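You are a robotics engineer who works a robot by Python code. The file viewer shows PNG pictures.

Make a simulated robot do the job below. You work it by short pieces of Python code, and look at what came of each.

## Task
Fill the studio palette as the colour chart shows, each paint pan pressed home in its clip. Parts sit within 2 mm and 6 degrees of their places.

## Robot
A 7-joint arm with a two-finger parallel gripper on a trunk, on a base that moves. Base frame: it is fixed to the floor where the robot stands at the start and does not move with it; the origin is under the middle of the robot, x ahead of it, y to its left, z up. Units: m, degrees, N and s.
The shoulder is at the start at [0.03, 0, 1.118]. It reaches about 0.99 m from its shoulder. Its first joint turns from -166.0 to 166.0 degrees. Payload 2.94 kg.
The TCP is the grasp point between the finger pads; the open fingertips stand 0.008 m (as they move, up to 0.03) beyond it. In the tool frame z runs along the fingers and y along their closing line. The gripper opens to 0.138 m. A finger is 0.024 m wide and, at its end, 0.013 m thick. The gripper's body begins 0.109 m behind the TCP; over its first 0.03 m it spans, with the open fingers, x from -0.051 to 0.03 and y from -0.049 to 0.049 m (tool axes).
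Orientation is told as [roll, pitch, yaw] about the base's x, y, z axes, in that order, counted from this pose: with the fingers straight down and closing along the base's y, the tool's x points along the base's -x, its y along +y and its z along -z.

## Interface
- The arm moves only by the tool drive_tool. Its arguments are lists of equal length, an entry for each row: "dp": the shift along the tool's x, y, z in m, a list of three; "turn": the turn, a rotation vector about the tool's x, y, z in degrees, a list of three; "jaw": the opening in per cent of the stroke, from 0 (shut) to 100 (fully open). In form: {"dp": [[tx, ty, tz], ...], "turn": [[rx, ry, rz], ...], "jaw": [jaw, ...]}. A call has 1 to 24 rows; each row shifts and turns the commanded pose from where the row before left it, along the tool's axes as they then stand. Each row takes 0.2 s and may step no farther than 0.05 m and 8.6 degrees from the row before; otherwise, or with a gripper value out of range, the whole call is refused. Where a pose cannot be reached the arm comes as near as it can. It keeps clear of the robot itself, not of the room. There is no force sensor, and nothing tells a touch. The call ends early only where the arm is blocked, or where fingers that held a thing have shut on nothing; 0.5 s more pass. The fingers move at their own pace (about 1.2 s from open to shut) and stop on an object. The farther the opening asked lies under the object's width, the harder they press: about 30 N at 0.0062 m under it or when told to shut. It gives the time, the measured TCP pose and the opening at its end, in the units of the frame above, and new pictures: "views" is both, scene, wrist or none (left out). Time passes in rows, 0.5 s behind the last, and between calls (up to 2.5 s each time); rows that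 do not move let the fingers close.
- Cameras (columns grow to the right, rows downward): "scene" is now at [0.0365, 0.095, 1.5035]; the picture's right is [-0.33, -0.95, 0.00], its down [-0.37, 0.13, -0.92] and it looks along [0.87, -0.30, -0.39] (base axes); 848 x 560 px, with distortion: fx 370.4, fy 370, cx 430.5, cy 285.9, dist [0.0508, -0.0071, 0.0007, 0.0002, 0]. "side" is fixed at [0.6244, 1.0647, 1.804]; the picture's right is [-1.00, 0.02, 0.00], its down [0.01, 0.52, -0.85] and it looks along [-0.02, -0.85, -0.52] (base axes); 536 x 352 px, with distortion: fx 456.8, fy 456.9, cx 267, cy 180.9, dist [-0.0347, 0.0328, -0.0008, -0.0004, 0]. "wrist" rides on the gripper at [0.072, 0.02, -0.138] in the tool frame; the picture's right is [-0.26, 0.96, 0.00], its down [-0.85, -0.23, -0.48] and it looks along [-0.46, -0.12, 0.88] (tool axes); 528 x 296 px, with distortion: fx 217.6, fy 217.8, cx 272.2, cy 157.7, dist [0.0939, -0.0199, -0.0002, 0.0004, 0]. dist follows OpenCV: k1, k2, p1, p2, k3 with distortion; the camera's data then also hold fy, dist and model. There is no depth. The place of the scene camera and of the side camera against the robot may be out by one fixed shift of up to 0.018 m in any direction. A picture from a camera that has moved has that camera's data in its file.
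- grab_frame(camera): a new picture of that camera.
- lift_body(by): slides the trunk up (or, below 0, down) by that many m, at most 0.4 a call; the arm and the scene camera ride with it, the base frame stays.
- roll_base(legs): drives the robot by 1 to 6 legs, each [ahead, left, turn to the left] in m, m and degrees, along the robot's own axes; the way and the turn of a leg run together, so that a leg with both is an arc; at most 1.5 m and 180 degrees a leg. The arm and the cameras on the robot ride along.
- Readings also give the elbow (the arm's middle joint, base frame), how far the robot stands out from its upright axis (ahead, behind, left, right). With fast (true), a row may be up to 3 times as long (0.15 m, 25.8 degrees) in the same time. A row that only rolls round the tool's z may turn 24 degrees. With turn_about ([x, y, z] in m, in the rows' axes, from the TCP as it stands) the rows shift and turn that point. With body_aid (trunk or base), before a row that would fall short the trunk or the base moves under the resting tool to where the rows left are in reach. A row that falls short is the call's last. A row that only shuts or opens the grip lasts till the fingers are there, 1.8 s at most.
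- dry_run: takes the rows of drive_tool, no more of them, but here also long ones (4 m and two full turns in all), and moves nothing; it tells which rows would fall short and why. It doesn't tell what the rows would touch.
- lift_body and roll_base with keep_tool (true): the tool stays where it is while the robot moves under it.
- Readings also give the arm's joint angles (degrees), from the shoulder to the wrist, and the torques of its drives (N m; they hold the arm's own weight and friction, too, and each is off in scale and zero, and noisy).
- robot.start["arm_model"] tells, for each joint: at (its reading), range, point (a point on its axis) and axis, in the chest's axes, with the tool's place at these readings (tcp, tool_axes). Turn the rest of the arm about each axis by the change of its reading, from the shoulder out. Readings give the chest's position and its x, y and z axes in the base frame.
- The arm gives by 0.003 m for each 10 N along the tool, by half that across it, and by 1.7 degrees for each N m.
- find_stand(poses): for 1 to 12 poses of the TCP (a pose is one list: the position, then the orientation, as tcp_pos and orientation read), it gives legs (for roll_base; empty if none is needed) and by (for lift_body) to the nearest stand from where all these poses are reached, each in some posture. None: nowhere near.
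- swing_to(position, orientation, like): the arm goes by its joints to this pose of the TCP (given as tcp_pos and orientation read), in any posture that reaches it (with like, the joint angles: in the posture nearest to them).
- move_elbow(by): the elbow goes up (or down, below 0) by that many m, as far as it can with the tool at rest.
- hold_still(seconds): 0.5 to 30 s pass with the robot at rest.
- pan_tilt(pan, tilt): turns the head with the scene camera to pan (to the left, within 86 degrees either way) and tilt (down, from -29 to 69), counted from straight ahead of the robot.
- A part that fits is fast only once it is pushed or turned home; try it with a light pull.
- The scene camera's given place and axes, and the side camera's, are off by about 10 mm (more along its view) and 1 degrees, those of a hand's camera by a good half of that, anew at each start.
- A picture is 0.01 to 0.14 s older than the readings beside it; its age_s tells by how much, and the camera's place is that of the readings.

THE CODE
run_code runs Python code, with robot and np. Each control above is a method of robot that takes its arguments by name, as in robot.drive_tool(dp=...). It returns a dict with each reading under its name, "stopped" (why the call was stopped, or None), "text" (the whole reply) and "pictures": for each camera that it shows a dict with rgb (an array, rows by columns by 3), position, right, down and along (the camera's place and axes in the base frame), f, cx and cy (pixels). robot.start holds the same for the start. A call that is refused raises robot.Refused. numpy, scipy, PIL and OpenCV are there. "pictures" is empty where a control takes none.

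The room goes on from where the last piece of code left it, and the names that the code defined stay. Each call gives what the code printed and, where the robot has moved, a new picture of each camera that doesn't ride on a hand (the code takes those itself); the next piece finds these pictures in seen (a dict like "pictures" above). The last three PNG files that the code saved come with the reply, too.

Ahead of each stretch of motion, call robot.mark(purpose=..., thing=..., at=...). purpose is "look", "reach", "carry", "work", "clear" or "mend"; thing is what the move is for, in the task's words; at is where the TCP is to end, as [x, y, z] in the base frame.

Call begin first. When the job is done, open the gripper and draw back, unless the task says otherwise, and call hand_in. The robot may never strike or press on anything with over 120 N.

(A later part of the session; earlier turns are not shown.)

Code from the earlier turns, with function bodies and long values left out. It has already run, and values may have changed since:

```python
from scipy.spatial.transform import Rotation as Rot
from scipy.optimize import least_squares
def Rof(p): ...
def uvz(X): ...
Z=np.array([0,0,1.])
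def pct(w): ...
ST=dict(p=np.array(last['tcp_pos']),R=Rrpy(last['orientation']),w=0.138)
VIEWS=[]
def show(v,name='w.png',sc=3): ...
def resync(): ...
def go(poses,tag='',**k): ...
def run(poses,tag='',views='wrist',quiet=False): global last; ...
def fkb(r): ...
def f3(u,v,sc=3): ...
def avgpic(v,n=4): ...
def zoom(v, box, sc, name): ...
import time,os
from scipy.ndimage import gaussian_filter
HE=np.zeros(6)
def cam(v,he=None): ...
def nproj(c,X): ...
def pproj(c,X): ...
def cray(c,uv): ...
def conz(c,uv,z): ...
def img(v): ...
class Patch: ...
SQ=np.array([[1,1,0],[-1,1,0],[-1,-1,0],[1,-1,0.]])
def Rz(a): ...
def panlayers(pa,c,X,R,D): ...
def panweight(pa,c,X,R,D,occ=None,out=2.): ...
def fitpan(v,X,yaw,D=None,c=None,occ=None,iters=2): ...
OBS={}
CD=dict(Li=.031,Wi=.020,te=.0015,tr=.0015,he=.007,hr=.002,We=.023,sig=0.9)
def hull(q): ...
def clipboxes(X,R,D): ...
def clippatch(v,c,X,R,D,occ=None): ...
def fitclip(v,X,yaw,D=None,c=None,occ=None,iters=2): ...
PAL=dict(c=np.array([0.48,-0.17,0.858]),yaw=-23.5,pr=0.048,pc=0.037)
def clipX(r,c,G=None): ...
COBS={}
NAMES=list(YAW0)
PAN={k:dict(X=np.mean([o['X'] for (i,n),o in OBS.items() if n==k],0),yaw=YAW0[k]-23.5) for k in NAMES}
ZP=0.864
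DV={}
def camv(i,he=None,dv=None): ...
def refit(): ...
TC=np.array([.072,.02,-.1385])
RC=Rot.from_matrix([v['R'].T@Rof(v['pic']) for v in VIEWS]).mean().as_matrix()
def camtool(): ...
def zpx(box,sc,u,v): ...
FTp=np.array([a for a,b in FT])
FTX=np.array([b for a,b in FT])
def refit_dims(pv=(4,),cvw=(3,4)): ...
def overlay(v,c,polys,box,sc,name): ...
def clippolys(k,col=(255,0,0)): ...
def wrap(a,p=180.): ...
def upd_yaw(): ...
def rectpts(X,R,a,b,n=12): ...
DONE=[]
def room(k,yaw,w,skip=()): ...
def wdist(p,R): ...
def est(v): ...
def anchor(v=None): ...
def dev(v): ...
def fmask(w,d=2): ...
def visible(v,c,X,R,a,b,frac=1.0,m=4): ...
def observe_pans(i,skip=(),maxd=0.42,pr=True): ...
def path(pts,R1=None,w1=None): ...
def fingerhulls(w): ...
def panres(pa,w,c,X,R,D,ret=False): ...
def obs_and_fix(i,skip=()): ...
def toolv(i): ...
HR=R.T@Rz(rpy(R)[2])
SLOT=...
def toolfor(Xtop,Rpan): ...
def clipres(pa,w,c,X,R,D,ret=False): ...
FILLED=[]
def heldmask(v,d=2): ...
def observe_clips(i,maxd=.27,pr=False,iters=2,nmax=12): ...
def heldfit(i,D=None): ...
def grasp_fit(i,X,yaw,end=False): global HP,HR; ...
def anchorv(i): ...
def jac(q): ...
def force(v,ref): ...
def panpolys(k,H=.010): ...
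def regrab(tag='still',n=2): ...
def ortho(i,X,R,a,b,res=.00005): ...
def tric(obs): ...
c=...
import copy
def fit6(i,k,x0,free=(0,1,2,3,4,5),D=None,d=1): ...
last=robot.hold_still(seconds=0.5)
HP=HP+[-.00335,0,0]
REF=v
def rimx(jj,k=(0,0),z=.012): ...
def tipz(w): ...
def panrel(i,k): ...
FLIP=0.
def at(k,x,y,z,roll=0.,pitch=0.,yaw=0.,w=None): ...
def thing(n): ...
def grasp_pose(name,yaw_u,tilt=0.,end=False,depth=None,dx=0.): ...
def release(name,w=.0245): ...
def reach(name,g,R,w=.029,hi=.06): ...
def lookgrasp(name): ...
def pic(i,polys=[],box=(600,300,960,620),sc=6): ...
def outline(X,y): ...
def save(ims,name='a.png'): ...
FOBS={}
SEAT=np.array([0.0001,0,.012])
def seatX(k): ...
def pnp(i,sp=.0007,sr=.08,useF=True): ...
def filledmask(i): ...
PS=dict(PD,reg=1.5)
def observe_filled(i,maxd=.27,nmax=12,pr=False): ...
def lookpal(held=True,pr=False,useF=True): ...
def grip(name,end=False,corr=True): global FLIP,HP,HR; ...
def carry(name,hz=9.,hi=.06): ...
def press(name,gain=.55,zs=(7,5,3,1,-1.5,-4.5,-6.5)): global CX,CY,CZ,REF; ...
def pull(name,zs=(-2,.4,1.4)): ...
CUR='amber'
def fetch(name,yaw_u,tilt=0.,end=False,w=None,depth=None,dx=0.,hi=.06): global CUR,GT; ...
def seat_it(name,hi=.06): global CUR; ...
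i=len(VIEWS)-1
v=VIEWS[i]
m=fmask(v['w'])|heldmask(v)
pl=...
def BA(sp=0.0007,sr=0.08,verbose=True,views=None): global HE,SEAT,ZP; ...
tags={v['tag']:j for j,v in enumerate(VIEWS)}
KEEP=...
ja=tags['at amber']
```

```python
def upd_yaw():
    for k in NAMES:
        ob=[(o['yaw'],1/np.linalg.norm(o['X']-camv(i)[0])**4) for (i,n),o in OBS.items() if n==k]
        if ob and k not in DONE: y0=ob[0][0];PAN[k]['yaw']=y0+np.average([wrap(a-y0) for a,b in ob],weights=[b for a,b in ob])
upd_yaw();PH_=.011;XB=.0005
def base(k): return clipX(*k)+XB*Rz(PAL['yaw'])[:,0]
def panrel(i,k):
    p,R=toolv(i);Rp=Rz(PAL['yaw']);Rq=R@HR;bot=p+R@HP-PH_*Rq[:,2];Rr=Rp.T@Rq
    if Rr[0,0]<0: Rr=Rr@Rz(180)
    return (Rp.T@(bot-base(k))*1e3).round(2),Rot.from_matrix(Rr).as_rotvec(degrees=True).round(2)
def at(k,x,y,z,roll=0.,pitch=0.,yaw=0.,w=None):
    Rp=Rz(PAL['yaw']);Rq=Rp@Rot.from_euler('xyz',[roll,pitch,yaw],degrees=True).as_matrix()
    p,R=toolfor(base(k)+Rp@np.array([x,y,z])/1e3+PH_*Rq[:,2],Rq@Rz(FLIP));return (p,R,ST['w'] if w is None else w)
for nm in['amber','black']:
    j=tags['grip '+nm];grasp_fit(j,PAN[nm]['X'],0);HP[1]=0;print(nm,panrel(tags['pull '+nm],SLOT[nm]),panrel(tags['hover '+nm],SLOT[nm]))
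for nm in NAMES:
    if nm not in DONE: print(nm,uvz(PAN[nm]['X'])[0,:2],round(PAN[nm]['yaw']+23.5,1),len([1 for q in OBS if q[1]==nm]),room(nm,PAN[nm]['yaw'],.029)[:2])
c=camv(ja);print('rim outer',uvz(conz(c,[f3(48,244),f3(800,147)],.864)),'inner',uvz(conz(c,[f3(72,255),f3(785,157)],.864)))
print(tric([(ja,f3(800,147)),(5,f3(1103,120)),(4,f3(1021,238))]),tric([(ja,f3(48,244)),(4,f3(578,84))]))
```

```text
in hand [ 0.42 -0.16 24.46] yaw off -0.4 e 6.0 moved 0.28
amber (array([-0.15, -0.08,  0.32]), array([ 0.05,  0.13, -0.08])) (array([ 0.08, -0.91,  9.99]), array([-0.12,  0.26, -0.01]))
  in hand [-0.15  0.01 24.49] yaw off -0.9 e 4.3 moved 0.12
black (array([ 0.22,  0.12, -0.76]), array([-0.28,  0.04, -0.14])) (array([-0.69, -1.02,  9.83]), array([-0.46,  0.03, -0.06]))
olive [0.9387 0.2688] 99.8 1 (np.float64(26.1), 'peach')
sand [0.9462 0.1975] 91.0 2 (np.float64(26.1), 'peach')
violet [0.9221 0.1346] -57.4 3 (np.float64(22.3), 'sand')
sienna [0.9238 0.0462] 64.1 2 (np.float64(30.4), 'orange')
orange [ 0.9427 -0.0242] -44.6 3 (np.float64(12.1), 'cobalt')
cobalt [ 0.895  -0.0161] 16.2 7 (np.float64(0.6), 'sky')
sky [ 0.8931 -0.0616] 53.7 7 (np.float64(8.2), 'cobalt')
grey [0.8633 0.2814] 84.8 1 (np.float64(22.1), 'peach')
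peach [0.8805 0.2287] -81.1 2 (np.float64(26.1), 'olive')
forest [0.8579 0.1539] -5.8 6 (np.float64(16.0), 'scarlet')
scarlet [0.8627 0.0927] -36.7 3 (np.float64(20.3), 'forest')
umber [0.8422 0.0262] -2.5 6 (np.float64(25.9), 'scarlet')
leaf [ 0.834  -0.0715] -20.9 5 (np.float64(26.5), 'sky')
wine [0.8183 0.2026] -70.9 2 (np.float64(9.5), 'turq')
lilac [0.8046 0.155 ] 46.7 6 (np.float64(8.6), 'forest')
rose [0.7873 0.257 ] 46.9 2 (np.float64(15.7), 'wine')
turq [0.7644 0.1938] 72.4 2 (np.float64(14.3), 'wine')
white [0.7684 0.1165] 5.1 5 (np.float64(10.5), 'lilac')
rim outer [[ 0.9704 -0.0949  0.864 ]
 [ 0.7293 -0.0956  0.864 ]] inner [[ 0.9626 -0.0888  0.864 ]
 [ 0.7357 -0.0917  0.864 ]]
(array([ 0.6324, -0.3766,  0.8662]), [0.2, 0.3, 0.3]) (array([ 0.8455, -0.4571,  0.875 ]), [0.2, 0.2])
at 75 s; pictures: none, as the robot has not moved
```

```python
OFFP=np.array([-.1,-.6,0]);OFFT=np.array([0,-.001,-.0005])
fetch('white',5);d=seat_it('white');os.replace('a.png','b.png')
fetch('turq',72);d=seat_it('turq');show(VIEWS[d],sc=2)
```

```text
[at white] t=78.5 n=13 tcp=[0.7502, -0.1986, 0.89] err_mm=[-1.  -0.1 -1.8] err_deg=[-0.1  0.3 -0.2] w=0.0294 tq=[0.18, -21.78, -0.73, -6.44, -0.07, -0.05, 0.0]  
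  pnp (9, 0.16) tool-cmd [-0.2 -0.7 -0.9] [-0.35  0.1  -0.18] pan-map [ 0.5 -0.4  0. ] 0.1 e 6.5 in tool [-0.9 -0.3 24.3]
  grip w 0.0192 (10, 0.17) corr [ 0.6 -0.2  0.3] 2
  in hand [-0.9  -2.72 25.41] yaw off 1.7 e 7.6 moved -0.23
  hover w 0.0192 (7, 0.09) [0.64 0.67 8.04] [-0.06  0.05  0.21] off [ 0.54  0.07 -0.96] held [ 3.18 -3.34  0.  ] 1.9 7.6
Traceback (most recent call last):
  File "code69", line 3, in <module>
    fetch('white',5);d=seat_it('white');os.replace('a.png','b.png')
                       ~~~~~~~^^^^^^^^^
  File "code64", line 12, in seat_it
    assert abs(v['w']-.019)<.001 and np.linalg.norm(v['held'][0])<.0008 and np.abs(v['off']).max()<3,'check hover'
           ^^^^^^^^^^^^^^^^^^^^^^^^^^^^^^^^^^^^^^^^^^^^^^^^^^^^^^^^^^^^^^^^^^^^^^^^^^^^^^^^^^^^^^^^^
AssertionError: check hover
at 83 s; pictures: scene, side
```

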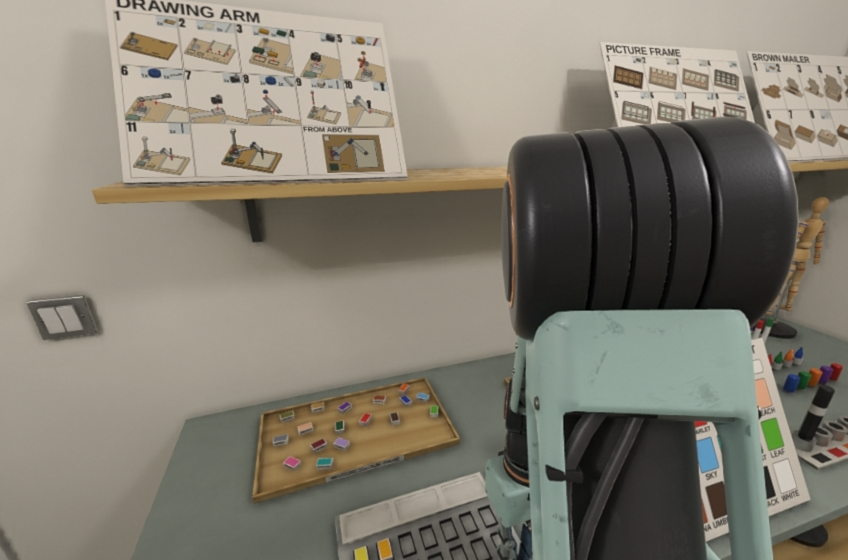

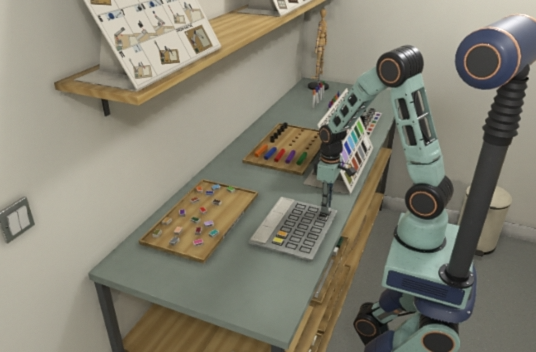

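```python
def heldpoly(i):
    p,R=toolv(i);t=p+R@HP+(SQ*[.015,.0095,0])@(R@HR).T;return [(t,(255,0,0)),(t-PH_*(R@HR)[:,2],(0,255,0))]
i=len(VIEWS)-1;j=i-1
p,R=toolv(j);print(R.T@(PAN['white']['X']-p)*1e3,HP*1e3)
HP=R.T@(PAN['white']['X']-p);HP[1]=0
save([pic(q,heldpoly(q),box=(690,375,870,555),sc=13) for q in(j,i)]);print(panrel(i,SLOT['white']))
```

```text
[-0.4814  0.1249 25.3889] [-0.9026  0.     25.4053]
(array([0.22, 0.67, 8.06]), array([-0.06,  0.05,  0.21]))
at 83 s; pictures: a.png
```

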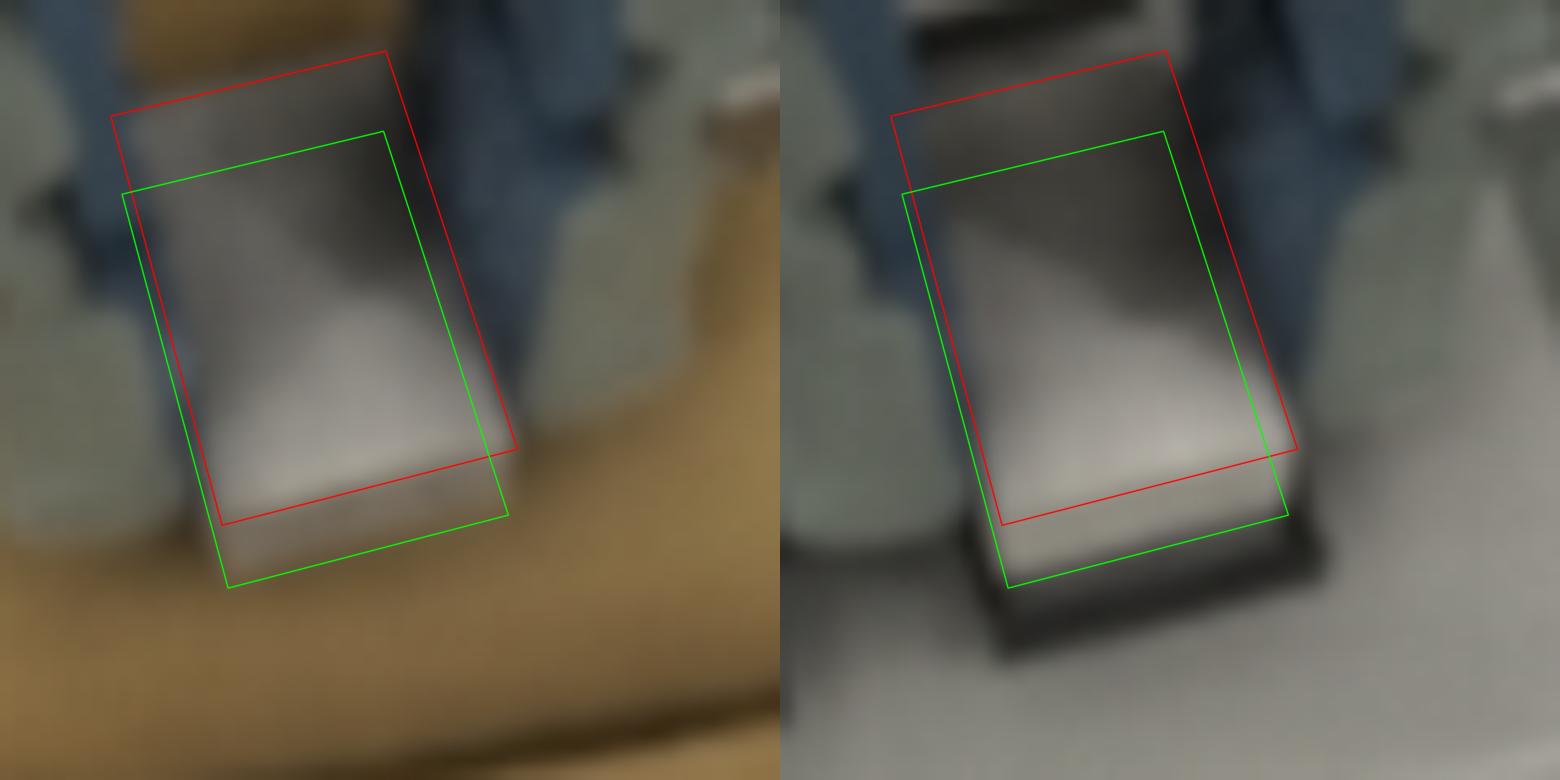

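```python
HP[0]=-.00075;VIEWS[-1]['off'][0]=.4
def finish(name,**k):
    global CUR
    c=press(name,**k);e=VIEWS[c]['e']
    assert e[2]<1.0,'not down'
    d=pull(name,zs=(-2,.5,1.6))
    assert VIEWS[d]['e'][2]-e[2]<.45,'came free'
    CUR=name;print(name,'holds; t',last['time_s']);return d
d=finish('white');save([pic(d)],'b.png')
fetch('turq',72);d=seat_it('turq');show(VIEWS[d],sc=2)
```

```text
press (7, 0.09) [ 0.04  0.18 -1.46] [ 0.02 -0.04  0.18] [-2.3  1.9 18.8] 1.74 cmd [-0.18  0.23  0.53]
  pull (7, 0.08) [-0.02  0.13 -1.22] [-0.03  0.12  0.19] [-1.4  0.4 -1.4] 1.73
white holds; t 84.9
[at turq] t=88.7 n=14 tcp=[0.7793, -0.1246, 0.8904] err_mm=[ 1.   1.5 -1.4] err_deg=[-0.   0.3 -0.2] w=0.029 tq=[0.52, -22.32, 0.67, -6.86, -0.05, -0.11, 0.0]  
  pnp (5, 0.06) tool-cmd [ 0.5 -1.8 -0.1] [ 0.05  0.11 -0.05] pan-map [-0.7  0.5  0. ] 0.3 e 5.8 in tool [-0.2  1.7 25.1]
  grip w 0.0191 (5, 0.06) corr [ 0.1  0.1 -0.3] 1
  in hand [-0.35  0.17 25.31] yaw off 0.9 e 4.7 moved -0.02
  hover w 0.0191 (13, 0.3) [1.   0.57 8.82] [-0.26  0.14 -0.11] off [ 0.9  -0.03 -0.18] held [-0.01  0.08  0.  ] -0.1 4.7
  press (12, 0.31) [ 0.43 -0.09 -1.09] [-0.14  0.19 -0.08] [-1.9  0.5 13. ] 1.66 cmd [-0.45  0.29  0.1 ]
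  pull (12, 0.29) [ 0.44 -0.11 -1.08] [-0.22  0.21 -0.08] [ 1.  -0.6 -5.9] 1.69
turq holds; t 95.2
at 95 s; pictures: scene, side, b.png, a.png, w.png
```

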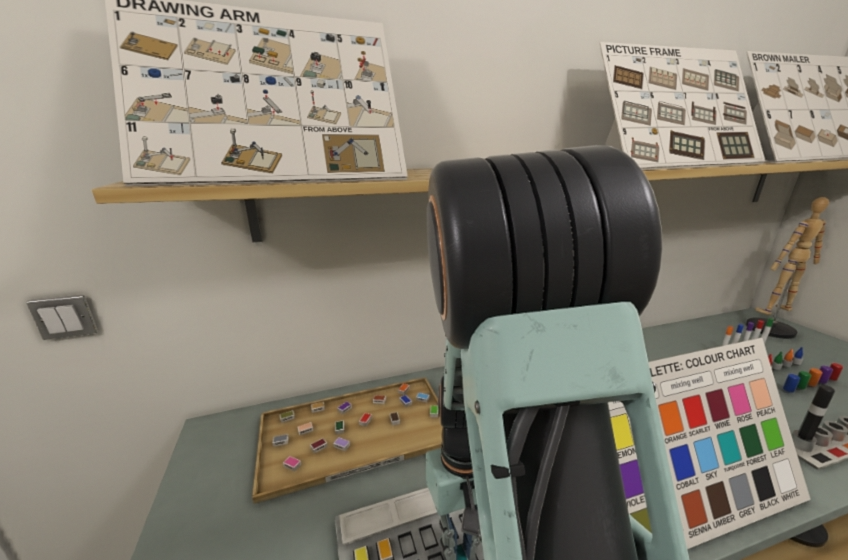

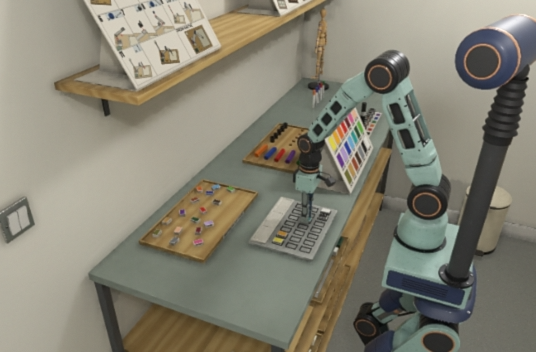

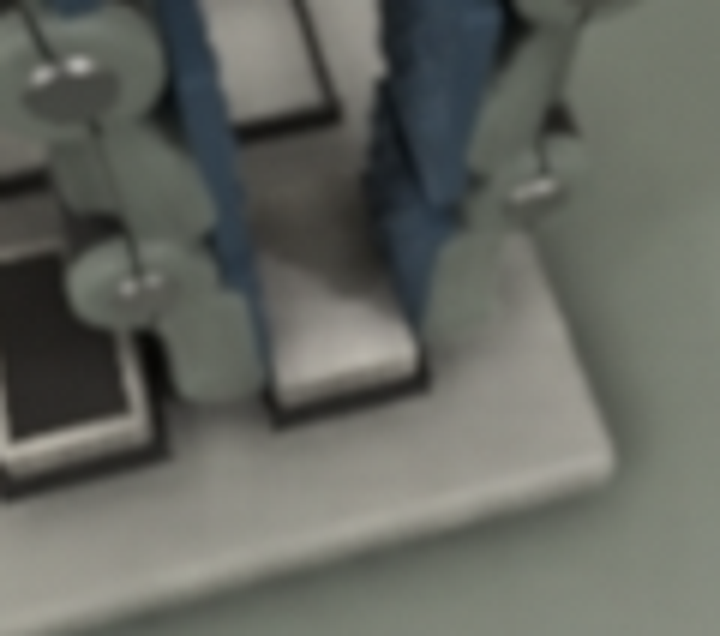

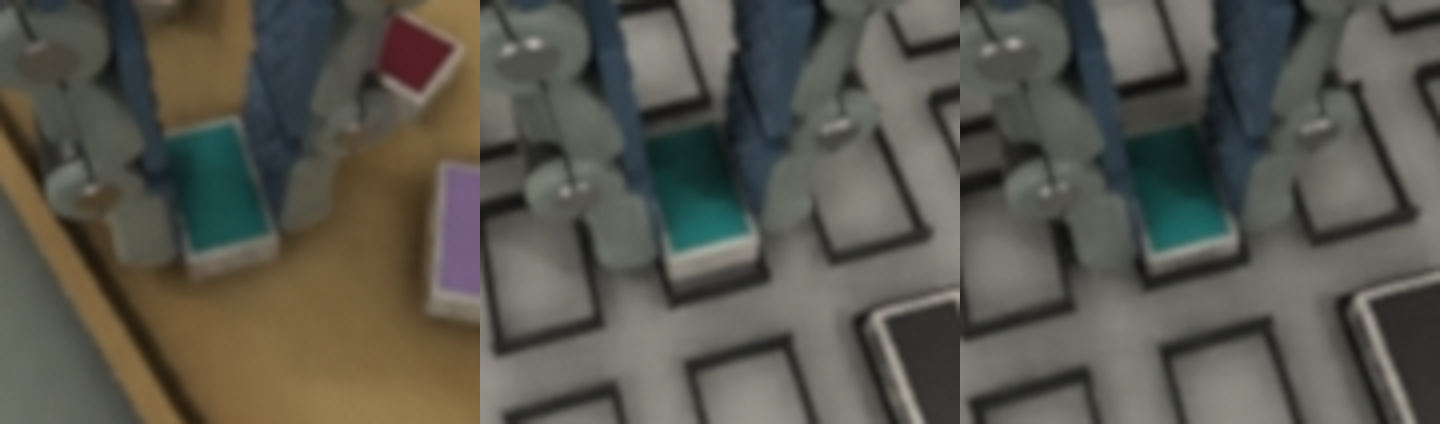

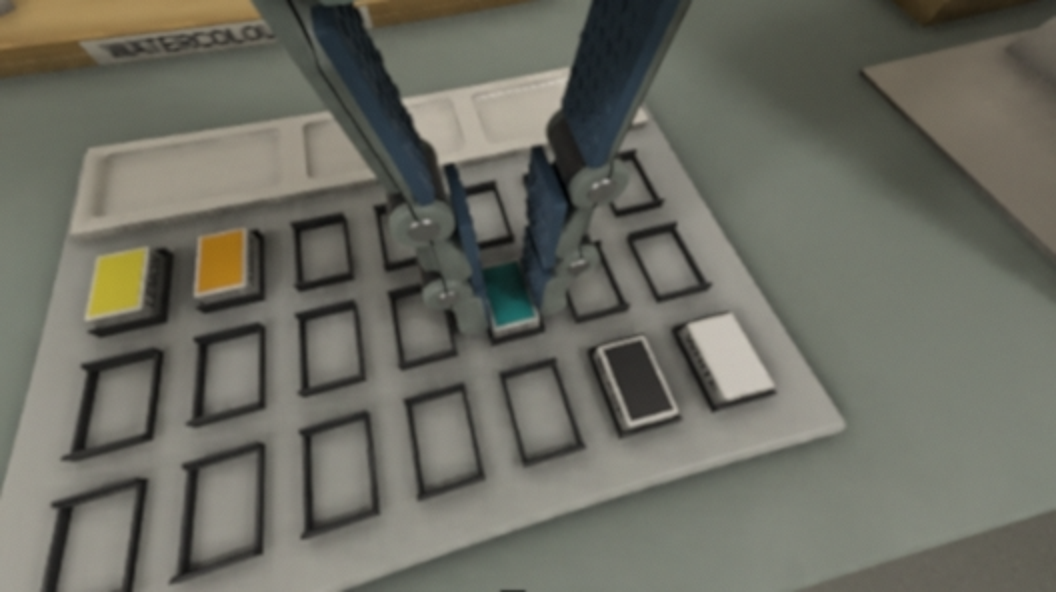

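```python
i=len(VIEWS)-1;v=VIEWS[i]
m=fmask(v['w'])|heldmask(v);v['occ']=m|filledmask(i);observe_clips(i,maxd=.32,nmax=20);print(pnp(i,useF=False),DV[i]*1e3,panrel(i,SLOT['turq']))
observe_clips(i,maxd=.32,nmax=20,pr=True)
v['occ']=m;observe_filled(i,maxd=.33,pr=True)
pl=[]
for kk in FILLED:
    print(kk,fit6(i,kk,[0,0,11,0,0,0],(0,2),D=PS));pl+=[(base(kk)+.011*Z+(SQ*[.015,.0095,0])@Rz(PAL['yaw']).T,(255,0,0))]
save([pic(i,pl,box=(105,315,435,525),sc=7),pic(i,pl,box=(855,450,1185,660),sc=7)])
```

```text
(8, 0.09) [ 0.0009  0.9301 -0.0656 -1.1115  1.2605 -0.6745] (array([ 0.22, -0.17, -0.87]), array([-0.26,  0.13, -0.15]))
(2, 4) [-0.06 -0.05] 7.4
(2, 3) [0.02 0.02] 7.8
(1, 6) [-0.06  0.11] 7.2
(1, 2) [-0.03 -0.02] 7.5
(0, 2) [ 0.2  -0.06] 7.2
(2, 2) [ 0.08 -0.03] 8.5
(1, 1) [-0.01 -0.02] 9.0
(1, 0) [-0.09  0.05] 10.5
    black [-0.76  0.06] -0.2 4.9 cam [-31.  56. 163.]
    white [-1.05  0.19] -0.2 4.9 cam [-31.  94. 163.]
    amber [-0.03  0.01] -0.2 3.9 cam [-125.  -92.  163.]
    lemon [-0.05  0.06] 0.2 3.4 cam [-125. -129.  163.]
(0, 0) (array([ 0.55, 11.04]), np.float64(3.3))
(0, 1) (array([ 0.69, 10.89]), np.float64(3.6))
(2, 5) (array([-0.07, 10.85]), np.float64(4.1))
(2, 6) (array([-0.28, 10.8 ]), np.float64(3.3))
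at 95 s; pictures: a.png
```

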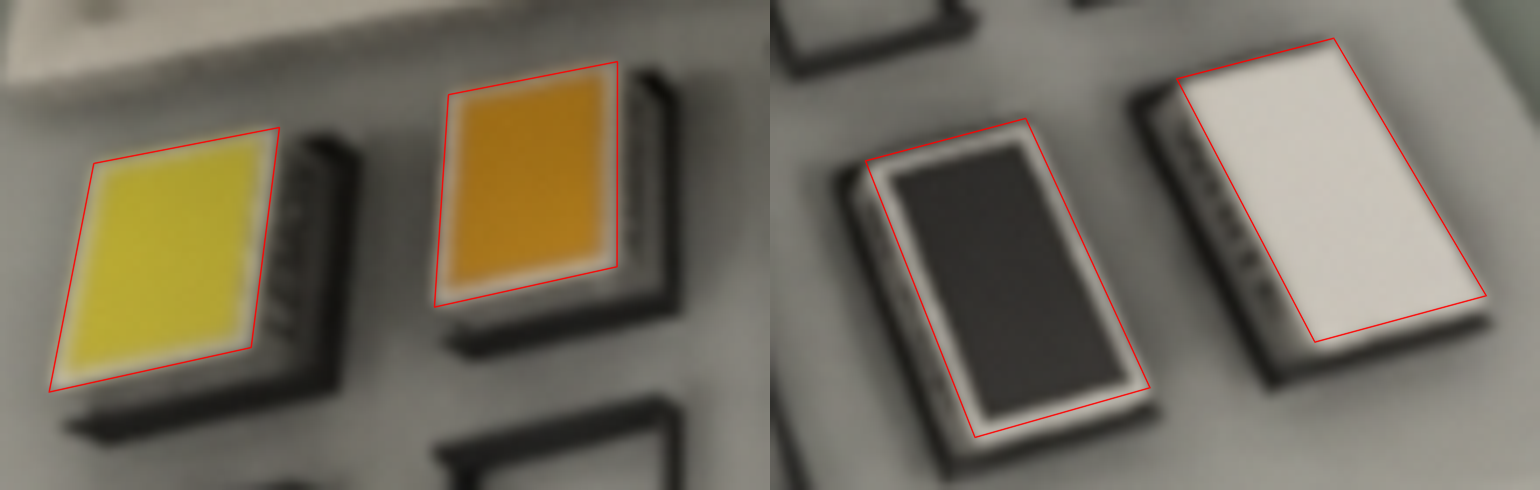

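```python
def seatX(k): return clipX(*k)+Rz(PAL['yaw'])@np.array([.00025+.00037*(1-k[0]),0,.0109])
def base(k): return clipX(*k)+(.0005+.0002*(1-k[0]))*Rz(PAL['yaw'])[:,0]
OFFT=np.array([0,-.002,-.0006]);OFFP=np.array([.2,-.45,0])
def seat_it(name,hi=.06):
    a=grip(name);HP[1]=0.;b=carry(name,hi=hi);v=VIEWS[b];SHOTS.append(np.vstack([pic(a,sc=4),pic(b,sc=4)]));save(SHOTS[-3:])
    assert abs(v['w']-.019)<.001 and np.linalg.norm(v['held'][0])<.0008 and np.abs(v['off']).max()<3,'check hover'
    d=finish(name,zs=(7,5,3,1,-1.5,-4.5,-7));SHOTS[-1]=np.vstack([pic(a,sc=4),pic(d,sc=4)]);save(SHOTS[-3:]);return d
SHOTS=[]
for nm,yw in[('lilac',47),('wine',-71),('rose',47)]:
    fetch(nm,yw);d=seat_it(nm)
show(VIEWS[d],sc=2)
```

```text
[at lilac] t=98.7 n=13 tcp=[0.7999, -0.1746, 0.8911] err_mm=[ 0.3  2.1 -0.8] err_deg=[-0.4  0.  -0.3] w=0.0293 tq=[-0.17, -23.47, 0.32, -7.09, -0.04, -0.1, 0.06]  
  pnp (6, 0.17) tool-cmd [ 0.3  0.1 -0.1] [-0.33 -0.13 -0.23] pan-map [ 0.3 -0.1  0. ] 0.1 e 4.0 in tool [ 0.9 -1.9 25.3]
  grip w 0.0189 (6, 0.16) corr [-0.6 -0.2 -0.4] 2
  in hand [-0.04  0.25 25.23] yaw off -0.2 e 2.7 moved 0.03
  hover w 0.0189 (10, 0.11) [-0.78  1.01  7.89] [-0.32 -0.03  0.13] off [-0.58  0.56 -1.11] held [-0.22 -0.33  0.  ] -3.2 6.0
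  press (10, 0.1) [-0.1  -0.15 -0.1 ] [-0.06  0.13  0.17] [-6.2  1.1 22.6] 7.48 cmd [ 0.23 -0.11  0.61]
  pull (10, 0.1) [ 0.11 -0.6   1.52] [-0.16  0.13  0.17] [-2.6  0.7 -0.1] 1.6
Traceback (most recent call last):
  File "code73", line 11, in <module>
    fetch(nm,yw);d=seat_it(nm)
                   ~~~~~~~^^^^
  File "code73", line 8, in seat_it
    d=finish(name,zs=(7,5,3,1,-1.5,-4.5,-7));SHOTS[-1]=np.vstack([pic(a,sc=4),pic(d,sc=4)]);save(SHOTS[-3:]);return d
  File "code71", line 8, in finish
    assert VIEWS[d]['e'][2]-e[2]<.45,'came free'
           ^^^^^^^^^^^^^^^^^^^^^^^^^
AssertionError: came free
at 105 s; pictures: scene, side, a.png
```

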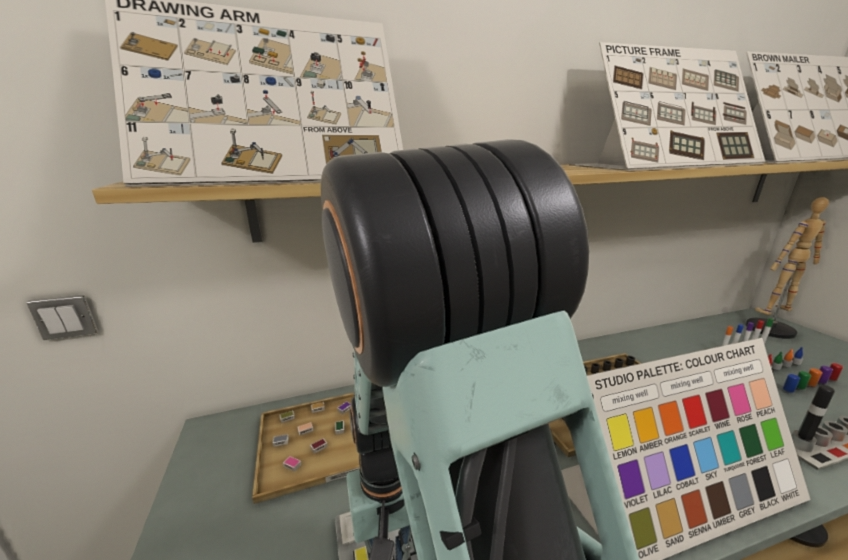

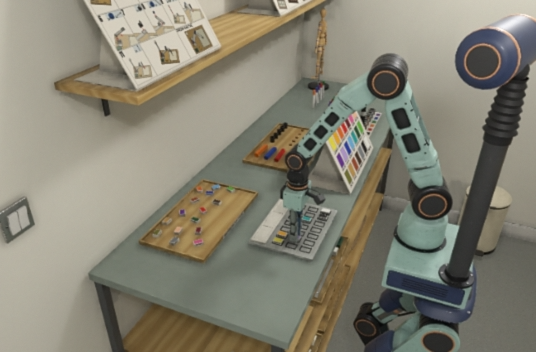

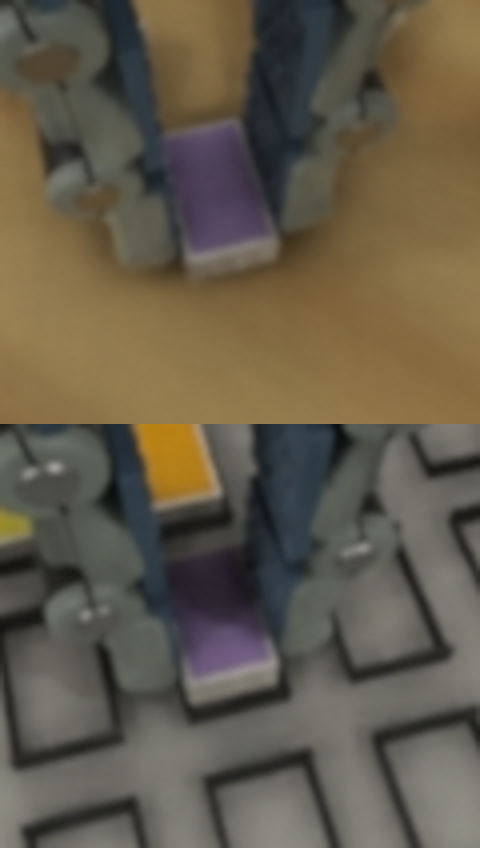

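```python
def again(name,pz=1.4):
    global CX,CY,CZ,CUR
    k=SLOT[name];v=VIEWS[-1];e=v['e']
    cz=(v['cp'][2]-at(k,0,0,0)[0][2])*1e3;CZ=.5*CZ+.5*(cz-e[2]-.3);CY=CY-.7*e[1];CX=CX-.3
    robot.mark(purpose='mend',thing=thing(name),at=list(at(k,0,0,0)[0]))
    v=go([at(k,CX,CY,z+CZ) for z in(7,16,24,18,11,7.5,5,3,1,-1.5,-4.5,-7)],'re-press '+name,quiet=True);avgpic(v,2);i,n=lookpal();e,er=panrel(i,k);v['e']=e
    print('  re-press',n,e,er,force(v,REF),np.round([CX,CY,CZ],2));assert e[2]<1.0,'not down'
    robot.mark(purpose='work',thing=thing(name),at=list(at(k,0,0,0)[0]))
    d=pull(name,zs=(-2,.4,pz));assert VIEWS[d]['e'][2]-e[2]<.45,'came free'
    CUR=name;print(name,'holds; t',last['time_s']);return d
d=again('lilac');save([pic(d)])
```

```text
re-press (10, 0.1) [-0.11 -0.18 -0.2 ] [-0.14  0.09  0.19] [-4.8 -0.4 17.6] [-0.07  0.31  0.45]
  pull (10, 0.09) [0.13 0.14 0.97] [-0.28  0.24  0.14] [-2.8 -0.3 -0.3] 1.53
Traceback (most recent call last):
  File "code74", line 12, in <module>
    d=again('lilac');save([pic(d)])
  File "code74", line 10, in again
    d=pull(name,zs=(-2,.4,pz));assert VIEWS[d]['e'][2]-e[2]<.45,'came free'
                                      ^^^^^^^^^^^^^^^^^^^^^^^^^
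AssertionError: came free
at 109 s; pictures: scene, side
```

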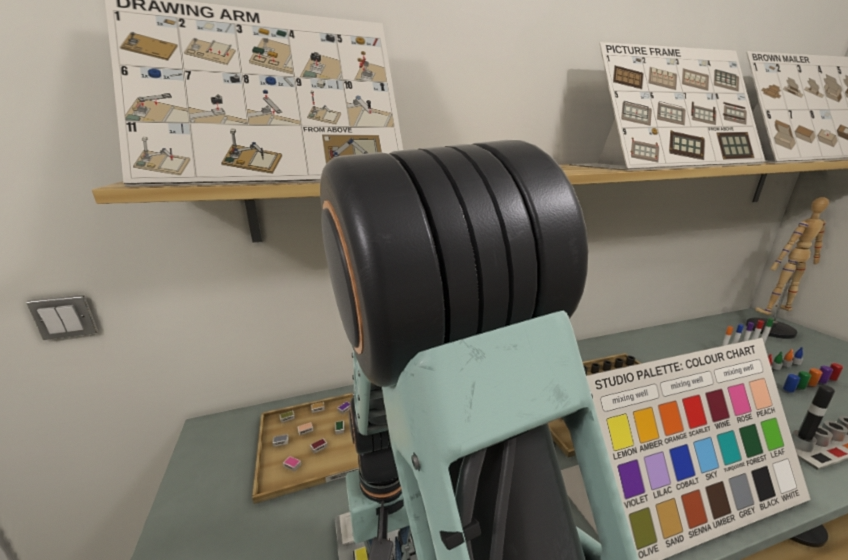

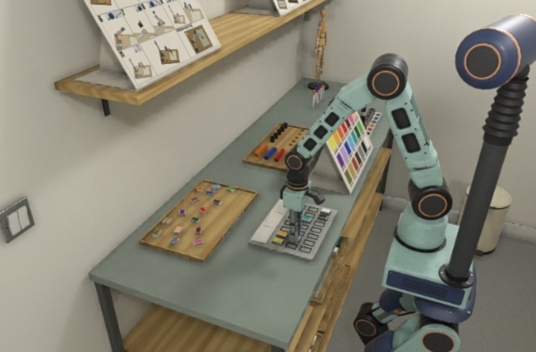

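```python
def rimx(jj,k=(0,0),z=.011):
    o,xs,ys=ortho(jj,clipX(*k)+z*Z,Rz(PAL['yaw']),.024,.005,.00005);pr=o.mean(1);pc=pr[np.abs(xs+.0095)<.0005].mean(0)
    m=(xs<-.010)&(xs>-.0155);ch=pr[:,pc.argmin()];g=np.gradient(gaussian_filter(ch,5))[m];w=np.clip(g-g.max()*.5,0,None);e=(w*xs[m]).sum()/w.sum()
    o,xs,ys=ortho(jj,clipX(*k)+.003*Z,Rz(PAL['yaw']),.024,.005,.00005);pr=o.mean((1,2));m=(xs<-.0165)&(xs>-.021);g=np.gradient(gaussian_filter(pr,5))[m];w=np.clip(g-g.max()*.5,0,None);e2=(w*xs[m]).sum()/w.sum()
    return round(float(e*1e3),2),round(float(e2*1e3),2),round(float((e-e2)*1e3),2)
tags={v['tag']:j for j,v in enumerate(VIEWS)}
ims=[]
for jj,nm in[(10,'lemon'),(19,'lemon'),(33,'lemon'),(42,'lemon')]+[(tags[t+' '+nm],nm) for t,nm in[('press','amber'),('press','black'),('press','turq'),('press','lilac'),('re-press','lilac'),('pull','lilac')]]:
    v=VIEWS[jj];print(jj,v['tag'],rimx(jj,SLOT[nm]),v['tq'],'tcp over floor',round((toolv(jj)[0][2]-PAL['c'][2])*1e3,2),v['w'])
    if jj>=tags['press turq']:
        o,xs,ys=ortho(jj,clipX(*SLOT[nm])+.006*Z,Rz(PAL['yaw']),.026,.016,.00008);ims.append((255*(o/o.max()).clip(0,1)**.7).astype(np.uint8))
save(ims)
for j,v in enumerate(VIEWS):
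    if j>46 and v['tag'].startswith(('hover','pull')): print(v['tag'],v['tq'],v['q'])
```

```text
10 press lemon (-12.73, -17.53, 4.8) [ 1.06 -6.58 -0.44 -2.04 -0.23 -0.74 -0.01] tcp over floor 35.32 0.0191
19 re-press lemon (-12.76, -17.53, 4.77) [ 0.11 -5.49  0.23 -2.49 -0.05 -1.2   0.1 ] tcp over floor 35.32 0.0191
33 press (-12.45, -17.59, 5.13) [-0.88 -6.15  0.28 -1.38  0.1  -0.43  0.1 ] tcp over floor 35.43 0.0192
42 re-press (-12.67, -17.59, 4.92) [-0.59 -6.88  0.86 -3.47  0.31 -1.17 -0.01] tcp over floor 35.67 0.0192
50 press amber (-12.69, -17.6, 4.9) [-0.14 -6.57  0.6  -2.65  0.1  -0.74  0.06] tcp over floor 35.86 0.0194
56 press black (-13.09, -17.88, 4.79) [ 0.28 -4.88 -0.4  -2.51 -0.37 -0.77  0.03] tcp over floor 34.56 0.0194
68 press turq (-12.78, -17.55, 4.76) [-0.12 -7.17 -0.03 -3.01 -0.11 -0.8   0.04] tcp over floor 35.23 0.0191
74 press lilac (-12.95, -17.68, 4.73) [ 0.31 -5.16  0.   -3.33 -0.11 -1.93  0.05] tcp over floor 36.14 0.0189
76 re-press lilac (-12.99, -17.7, 4.71) [-0.72 -6.63  0.24 -3.85  0.1  -1.44  0.12] tcp over floor 36.03 0.0189
77 pull lilac (-12.25, -17.67, 5.42) [ -0.67 -12.66   0.02  -6.64  -0.04  -0.79   0.07] tcp over floor 37.2 0.0189
hover amber [  0.16 -13.43  -0.07  -5.37  -0.02  -0.12   0.09] [-13.7  24.9 -11.9 117.7   7.8  38.1  -3.1]
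pull amber [ -0.55 -14.07   0.02  -5.09  -0.04   0.26   0.08] [-13.4  26.  -11.4 118.1   8.3  36.5  -3.5]
hover black [ 0.59 -9.84  0.21 -4.82  0.   -0.1  -0.01] [  6.   16.4 -15.5 131.8   6.8  32.5 -26.4]
pull black [ -0.34 -11.02  -0.19  -4.21  -0.09   0.08   0.02] [  6.6  18.  -14.7 132.    7.9  30.8 -27.3]
hover white [  0.36 -11.35   0.01  -5.11  -0.01  -0.04  -0.03] [ 12.   18.1 -15.1 129.4   7.9  33.1 -33. ]
pull white [ -0.56 -12.23  -0.39  -6.13  -0.09  -0.5    0.09] [ 12.6  19.4 -14.6 129.5   8.5  31.8 -33.7]
hover turq [  0.53 -11.45  -0.02  -4.95   0.05  -0.08   0.  ] [  1.   20.5 -13.  125.1   7.7  35.1 -19.4]
pull turq [ -0.38 -13.61  -0.33  -5.15  -0.14   0.11   0.03] [  1.5  21.8 -12.6 125.5   8.2  33.6 -20. ]
hover lilac [ -0.52 -11.78   0.09  -5.06  -0.1    0.1    0.04] [-14.6  19.5 -11.  127.    5.4  33.9  -0.4]
pull lilac [ -0.17 -12.62  -0.33  -6.17  -0.15  -0.82   0.05] [-15.6  20.7 -12.5 126.9   6.9  33.3  -2.1]
pull lilac [ -0.67 -12.66   0.02  -6.64  -0.04  -0.79   0.07] [-15.7  20.7 -12.4 126.8   6.7  33.3  -1.7]
at 109 s; pictures: a.png
```

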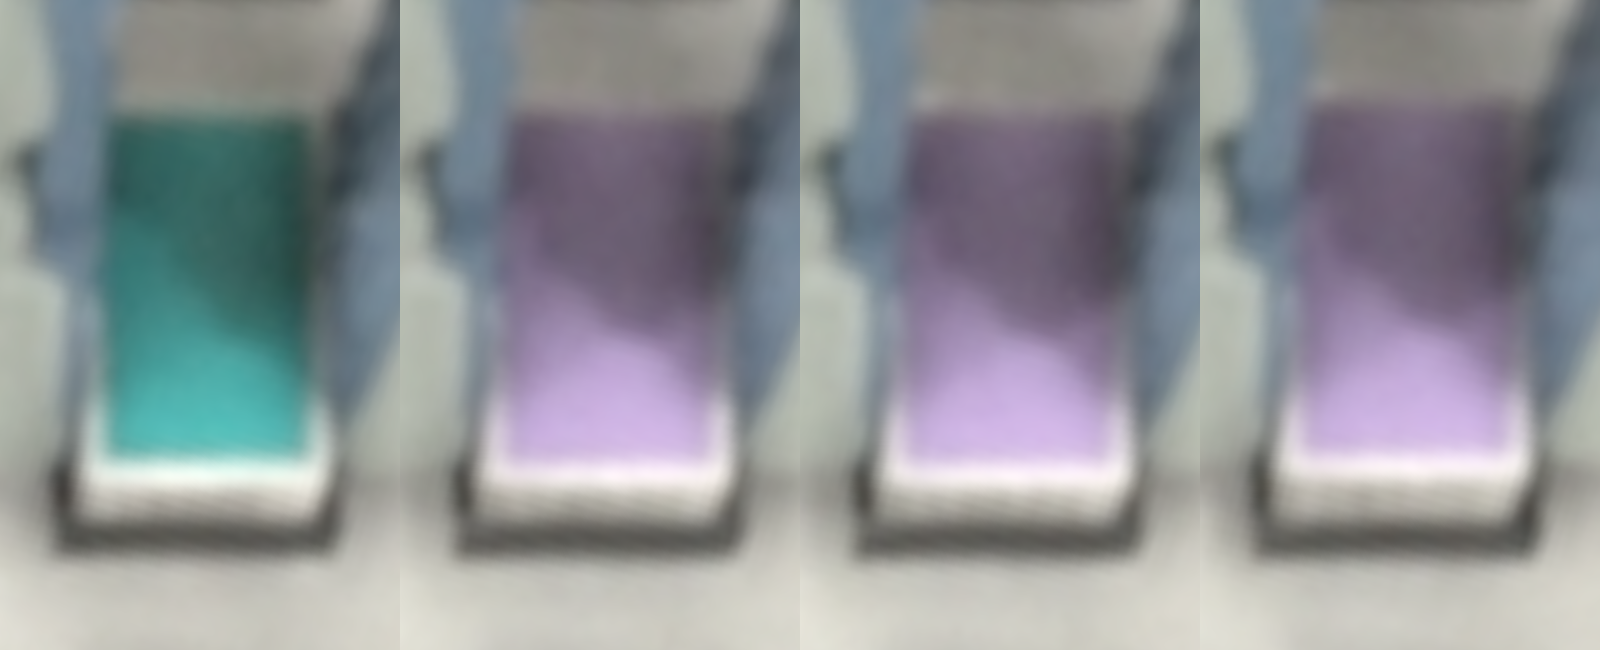

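```python
CX-=.8
d=again('lilac',pz=1.1);save([pic(d)]);print(VIEWS[d]['tq'])
```

```text
re-press (10, 0.1) [-0.15 -0.17 -0.11] [-0.16 -0.03  0.19] [-3.5  0.3 20.5] [-1.17  0.22  0.42]
  pull (10, 0.1) [-0.14 -0.19 -0.11] [-0.22  0.01  0.22] [-0.2  0.5  2. ] 4.74
lilac holds; t 112.2
[  0.37 -11.27   0.2   -4.48   0.05  -0.06   0.04]
at 112 s; pictures: scene, side, a.png
```

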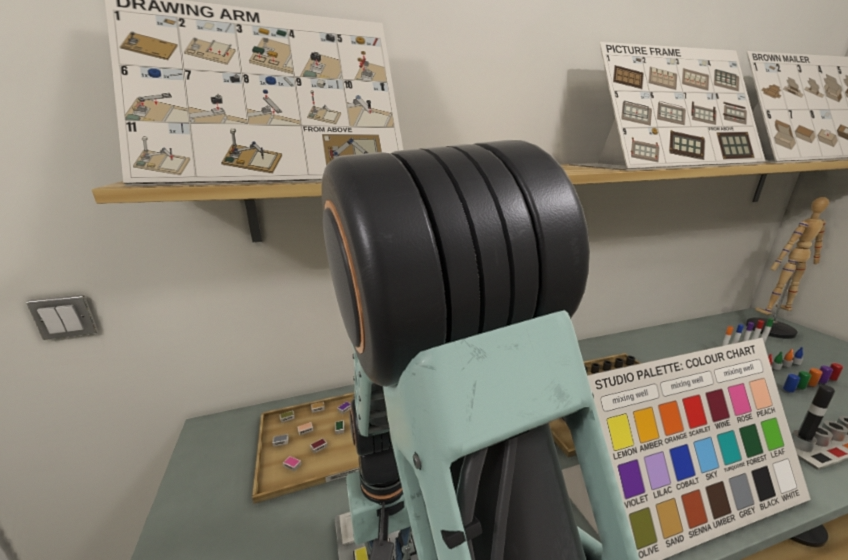

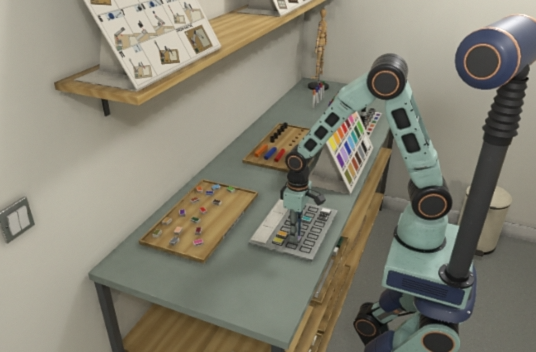

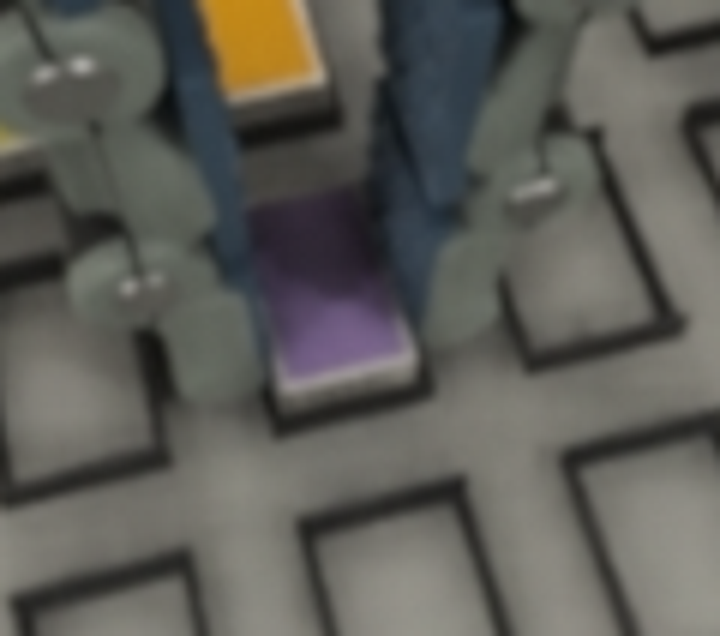

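```python
def finish(name,pz=1.2,**k):
    global CUR
    c=press(name,**k);e=VIEWS[c]['e']
    assert e[2]<1.0,'not down'
    d=pull(name,zs=(-2,.3,pz))
    assert VIEWS[d]['e'][2]-e[2]<.4,'came free'
    CUR=name;print(name,'holds; t',last['time_s']);return d
def press(name,gain=.45,zs=(7,5,3,1,-1.5,-4.5,-7)):
    global CX,CY,CZ,REF
    k=SLOT[name];REF=VIEWS[-1];o=OFFP+gain*(REF['off']-OFFP);CX,CY,CZ=-o
    robot.mark(purpose='work',thing=thing(name),at=list(at(k,0,0,0)[0]))
    v=go([at(k,CX,CY,z+CZ) for z in zs],'press '+name,quiet=True);avgpic(v,2);i,n=lookpal();e,er=panrel(i,k)
    print('  press',n,e,er,force(v,REF),rimx(i,k)[2],'cmd',np.round([CX,CY,CZ],2));v['e']=e;return i
OFFT=np.array([0.2,-1.1,-.4])/1e3;OFFP=np.array([.5,-.35,-.2])
for nm,yw in[('wine',-71),('rose',47)]:
    fetch(nm,yw);d=seat_it(nm)
show(VIEWS[d],sc=2)
```

```text
[at wine] t=116.2 n=14 tcp=[0.8314, -0.1389, 0.8901] err_mm=[ 0.4  0.5 -1.6] err_deg=[0.  0.  0.2] w=0.0294 tq=[-0.3, -24.16, -1.25, -6.87, -0.03, -0.08, -0.03]  
  pnp (6, 0.39) tool-cmd [ 0.6 -0.  -1. ] [-0.15  0.08  0.09] pan-map [-0.5  0.4  0. ] 0.7 e 3.9 in tool [-0.6 -0.9 24.1]
  grip w 0.019 (6, 0.42) corr [-0.  -0.5  0.4] 2
  in hand [-0.27  0.06 24.89] yaw off -0.5 e 3.3 moved 0.07
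  hover w 0.019 (11, 0.24) [ 0.37 -0.45  8.65] [-0.41  0.25 -0.26] off [ 0.87 -0.8  -0.55] held [0.09 0.04 0.  ] -0.7 3.2
  press (11, 0.25) [ 0.03 -0.26 -0.71] [-0.15 -0.06 -0.3 ] [-2.6  0.7 17.4] 4.83 cmd [-0.67  0.55  0.36]
  pull (11, 0.25) [ 0.01 -0.27 -0.71] [-0.08 -0.05 -0.27] [ 1.8  0.3 -5.3] 4.8
wine holds; t 123.2
[at rose] t=126.8 n=13 tcp=[0.8236, -0.0766, 0.891] err_mm=[-0.7  0.6 -0.7] err_deg=[-0.1  0.3  0.3] w=0.0292 tq=[0.3, -23.38, 0.13, -6.92, -0.02, -0.08, 0.02]  
  pnp (3, 0.03) tool-cmd [-0.7 -0.6  0.3] [-0.15  0.2   0.25] pan-map [-0.7  0.5  0. ] -0.7 e 3.7 in tool [-0.3 -0.1 25.4]
  grip w 0.0193 (3, 0.04) corr [ 0.1  0.  -0.5] 1
  in hand [-0.54 -0.03 25.97] yaw off -0.2 e 3.4 moved -0.01
  hover w 0.0193 (7, 0.19) [ 0.9  -0.9   9.51] [-0.32 -0.01 -0.09] off [ 1.4  -1.25  0.31] held [-0.02 -0.02  0.  ] -1.1 6.0
  press (8, 0.23) [ 0.01 -0.21 -1.19] [-0.36 -0.02 -0.03] [ 0.1  0.8 12.2] 4.67 cmd [-0.9   0.76 -0.03]
  pull (8, 0.23) [ 0.   -0.26 -1.3 ] [-0.42  0.14 -0.07] [ 4.1  0.4 -5.6] 4.69
rose holds; t 133.3
at 133 s; pictures: scene, side, a.png, w.png
```

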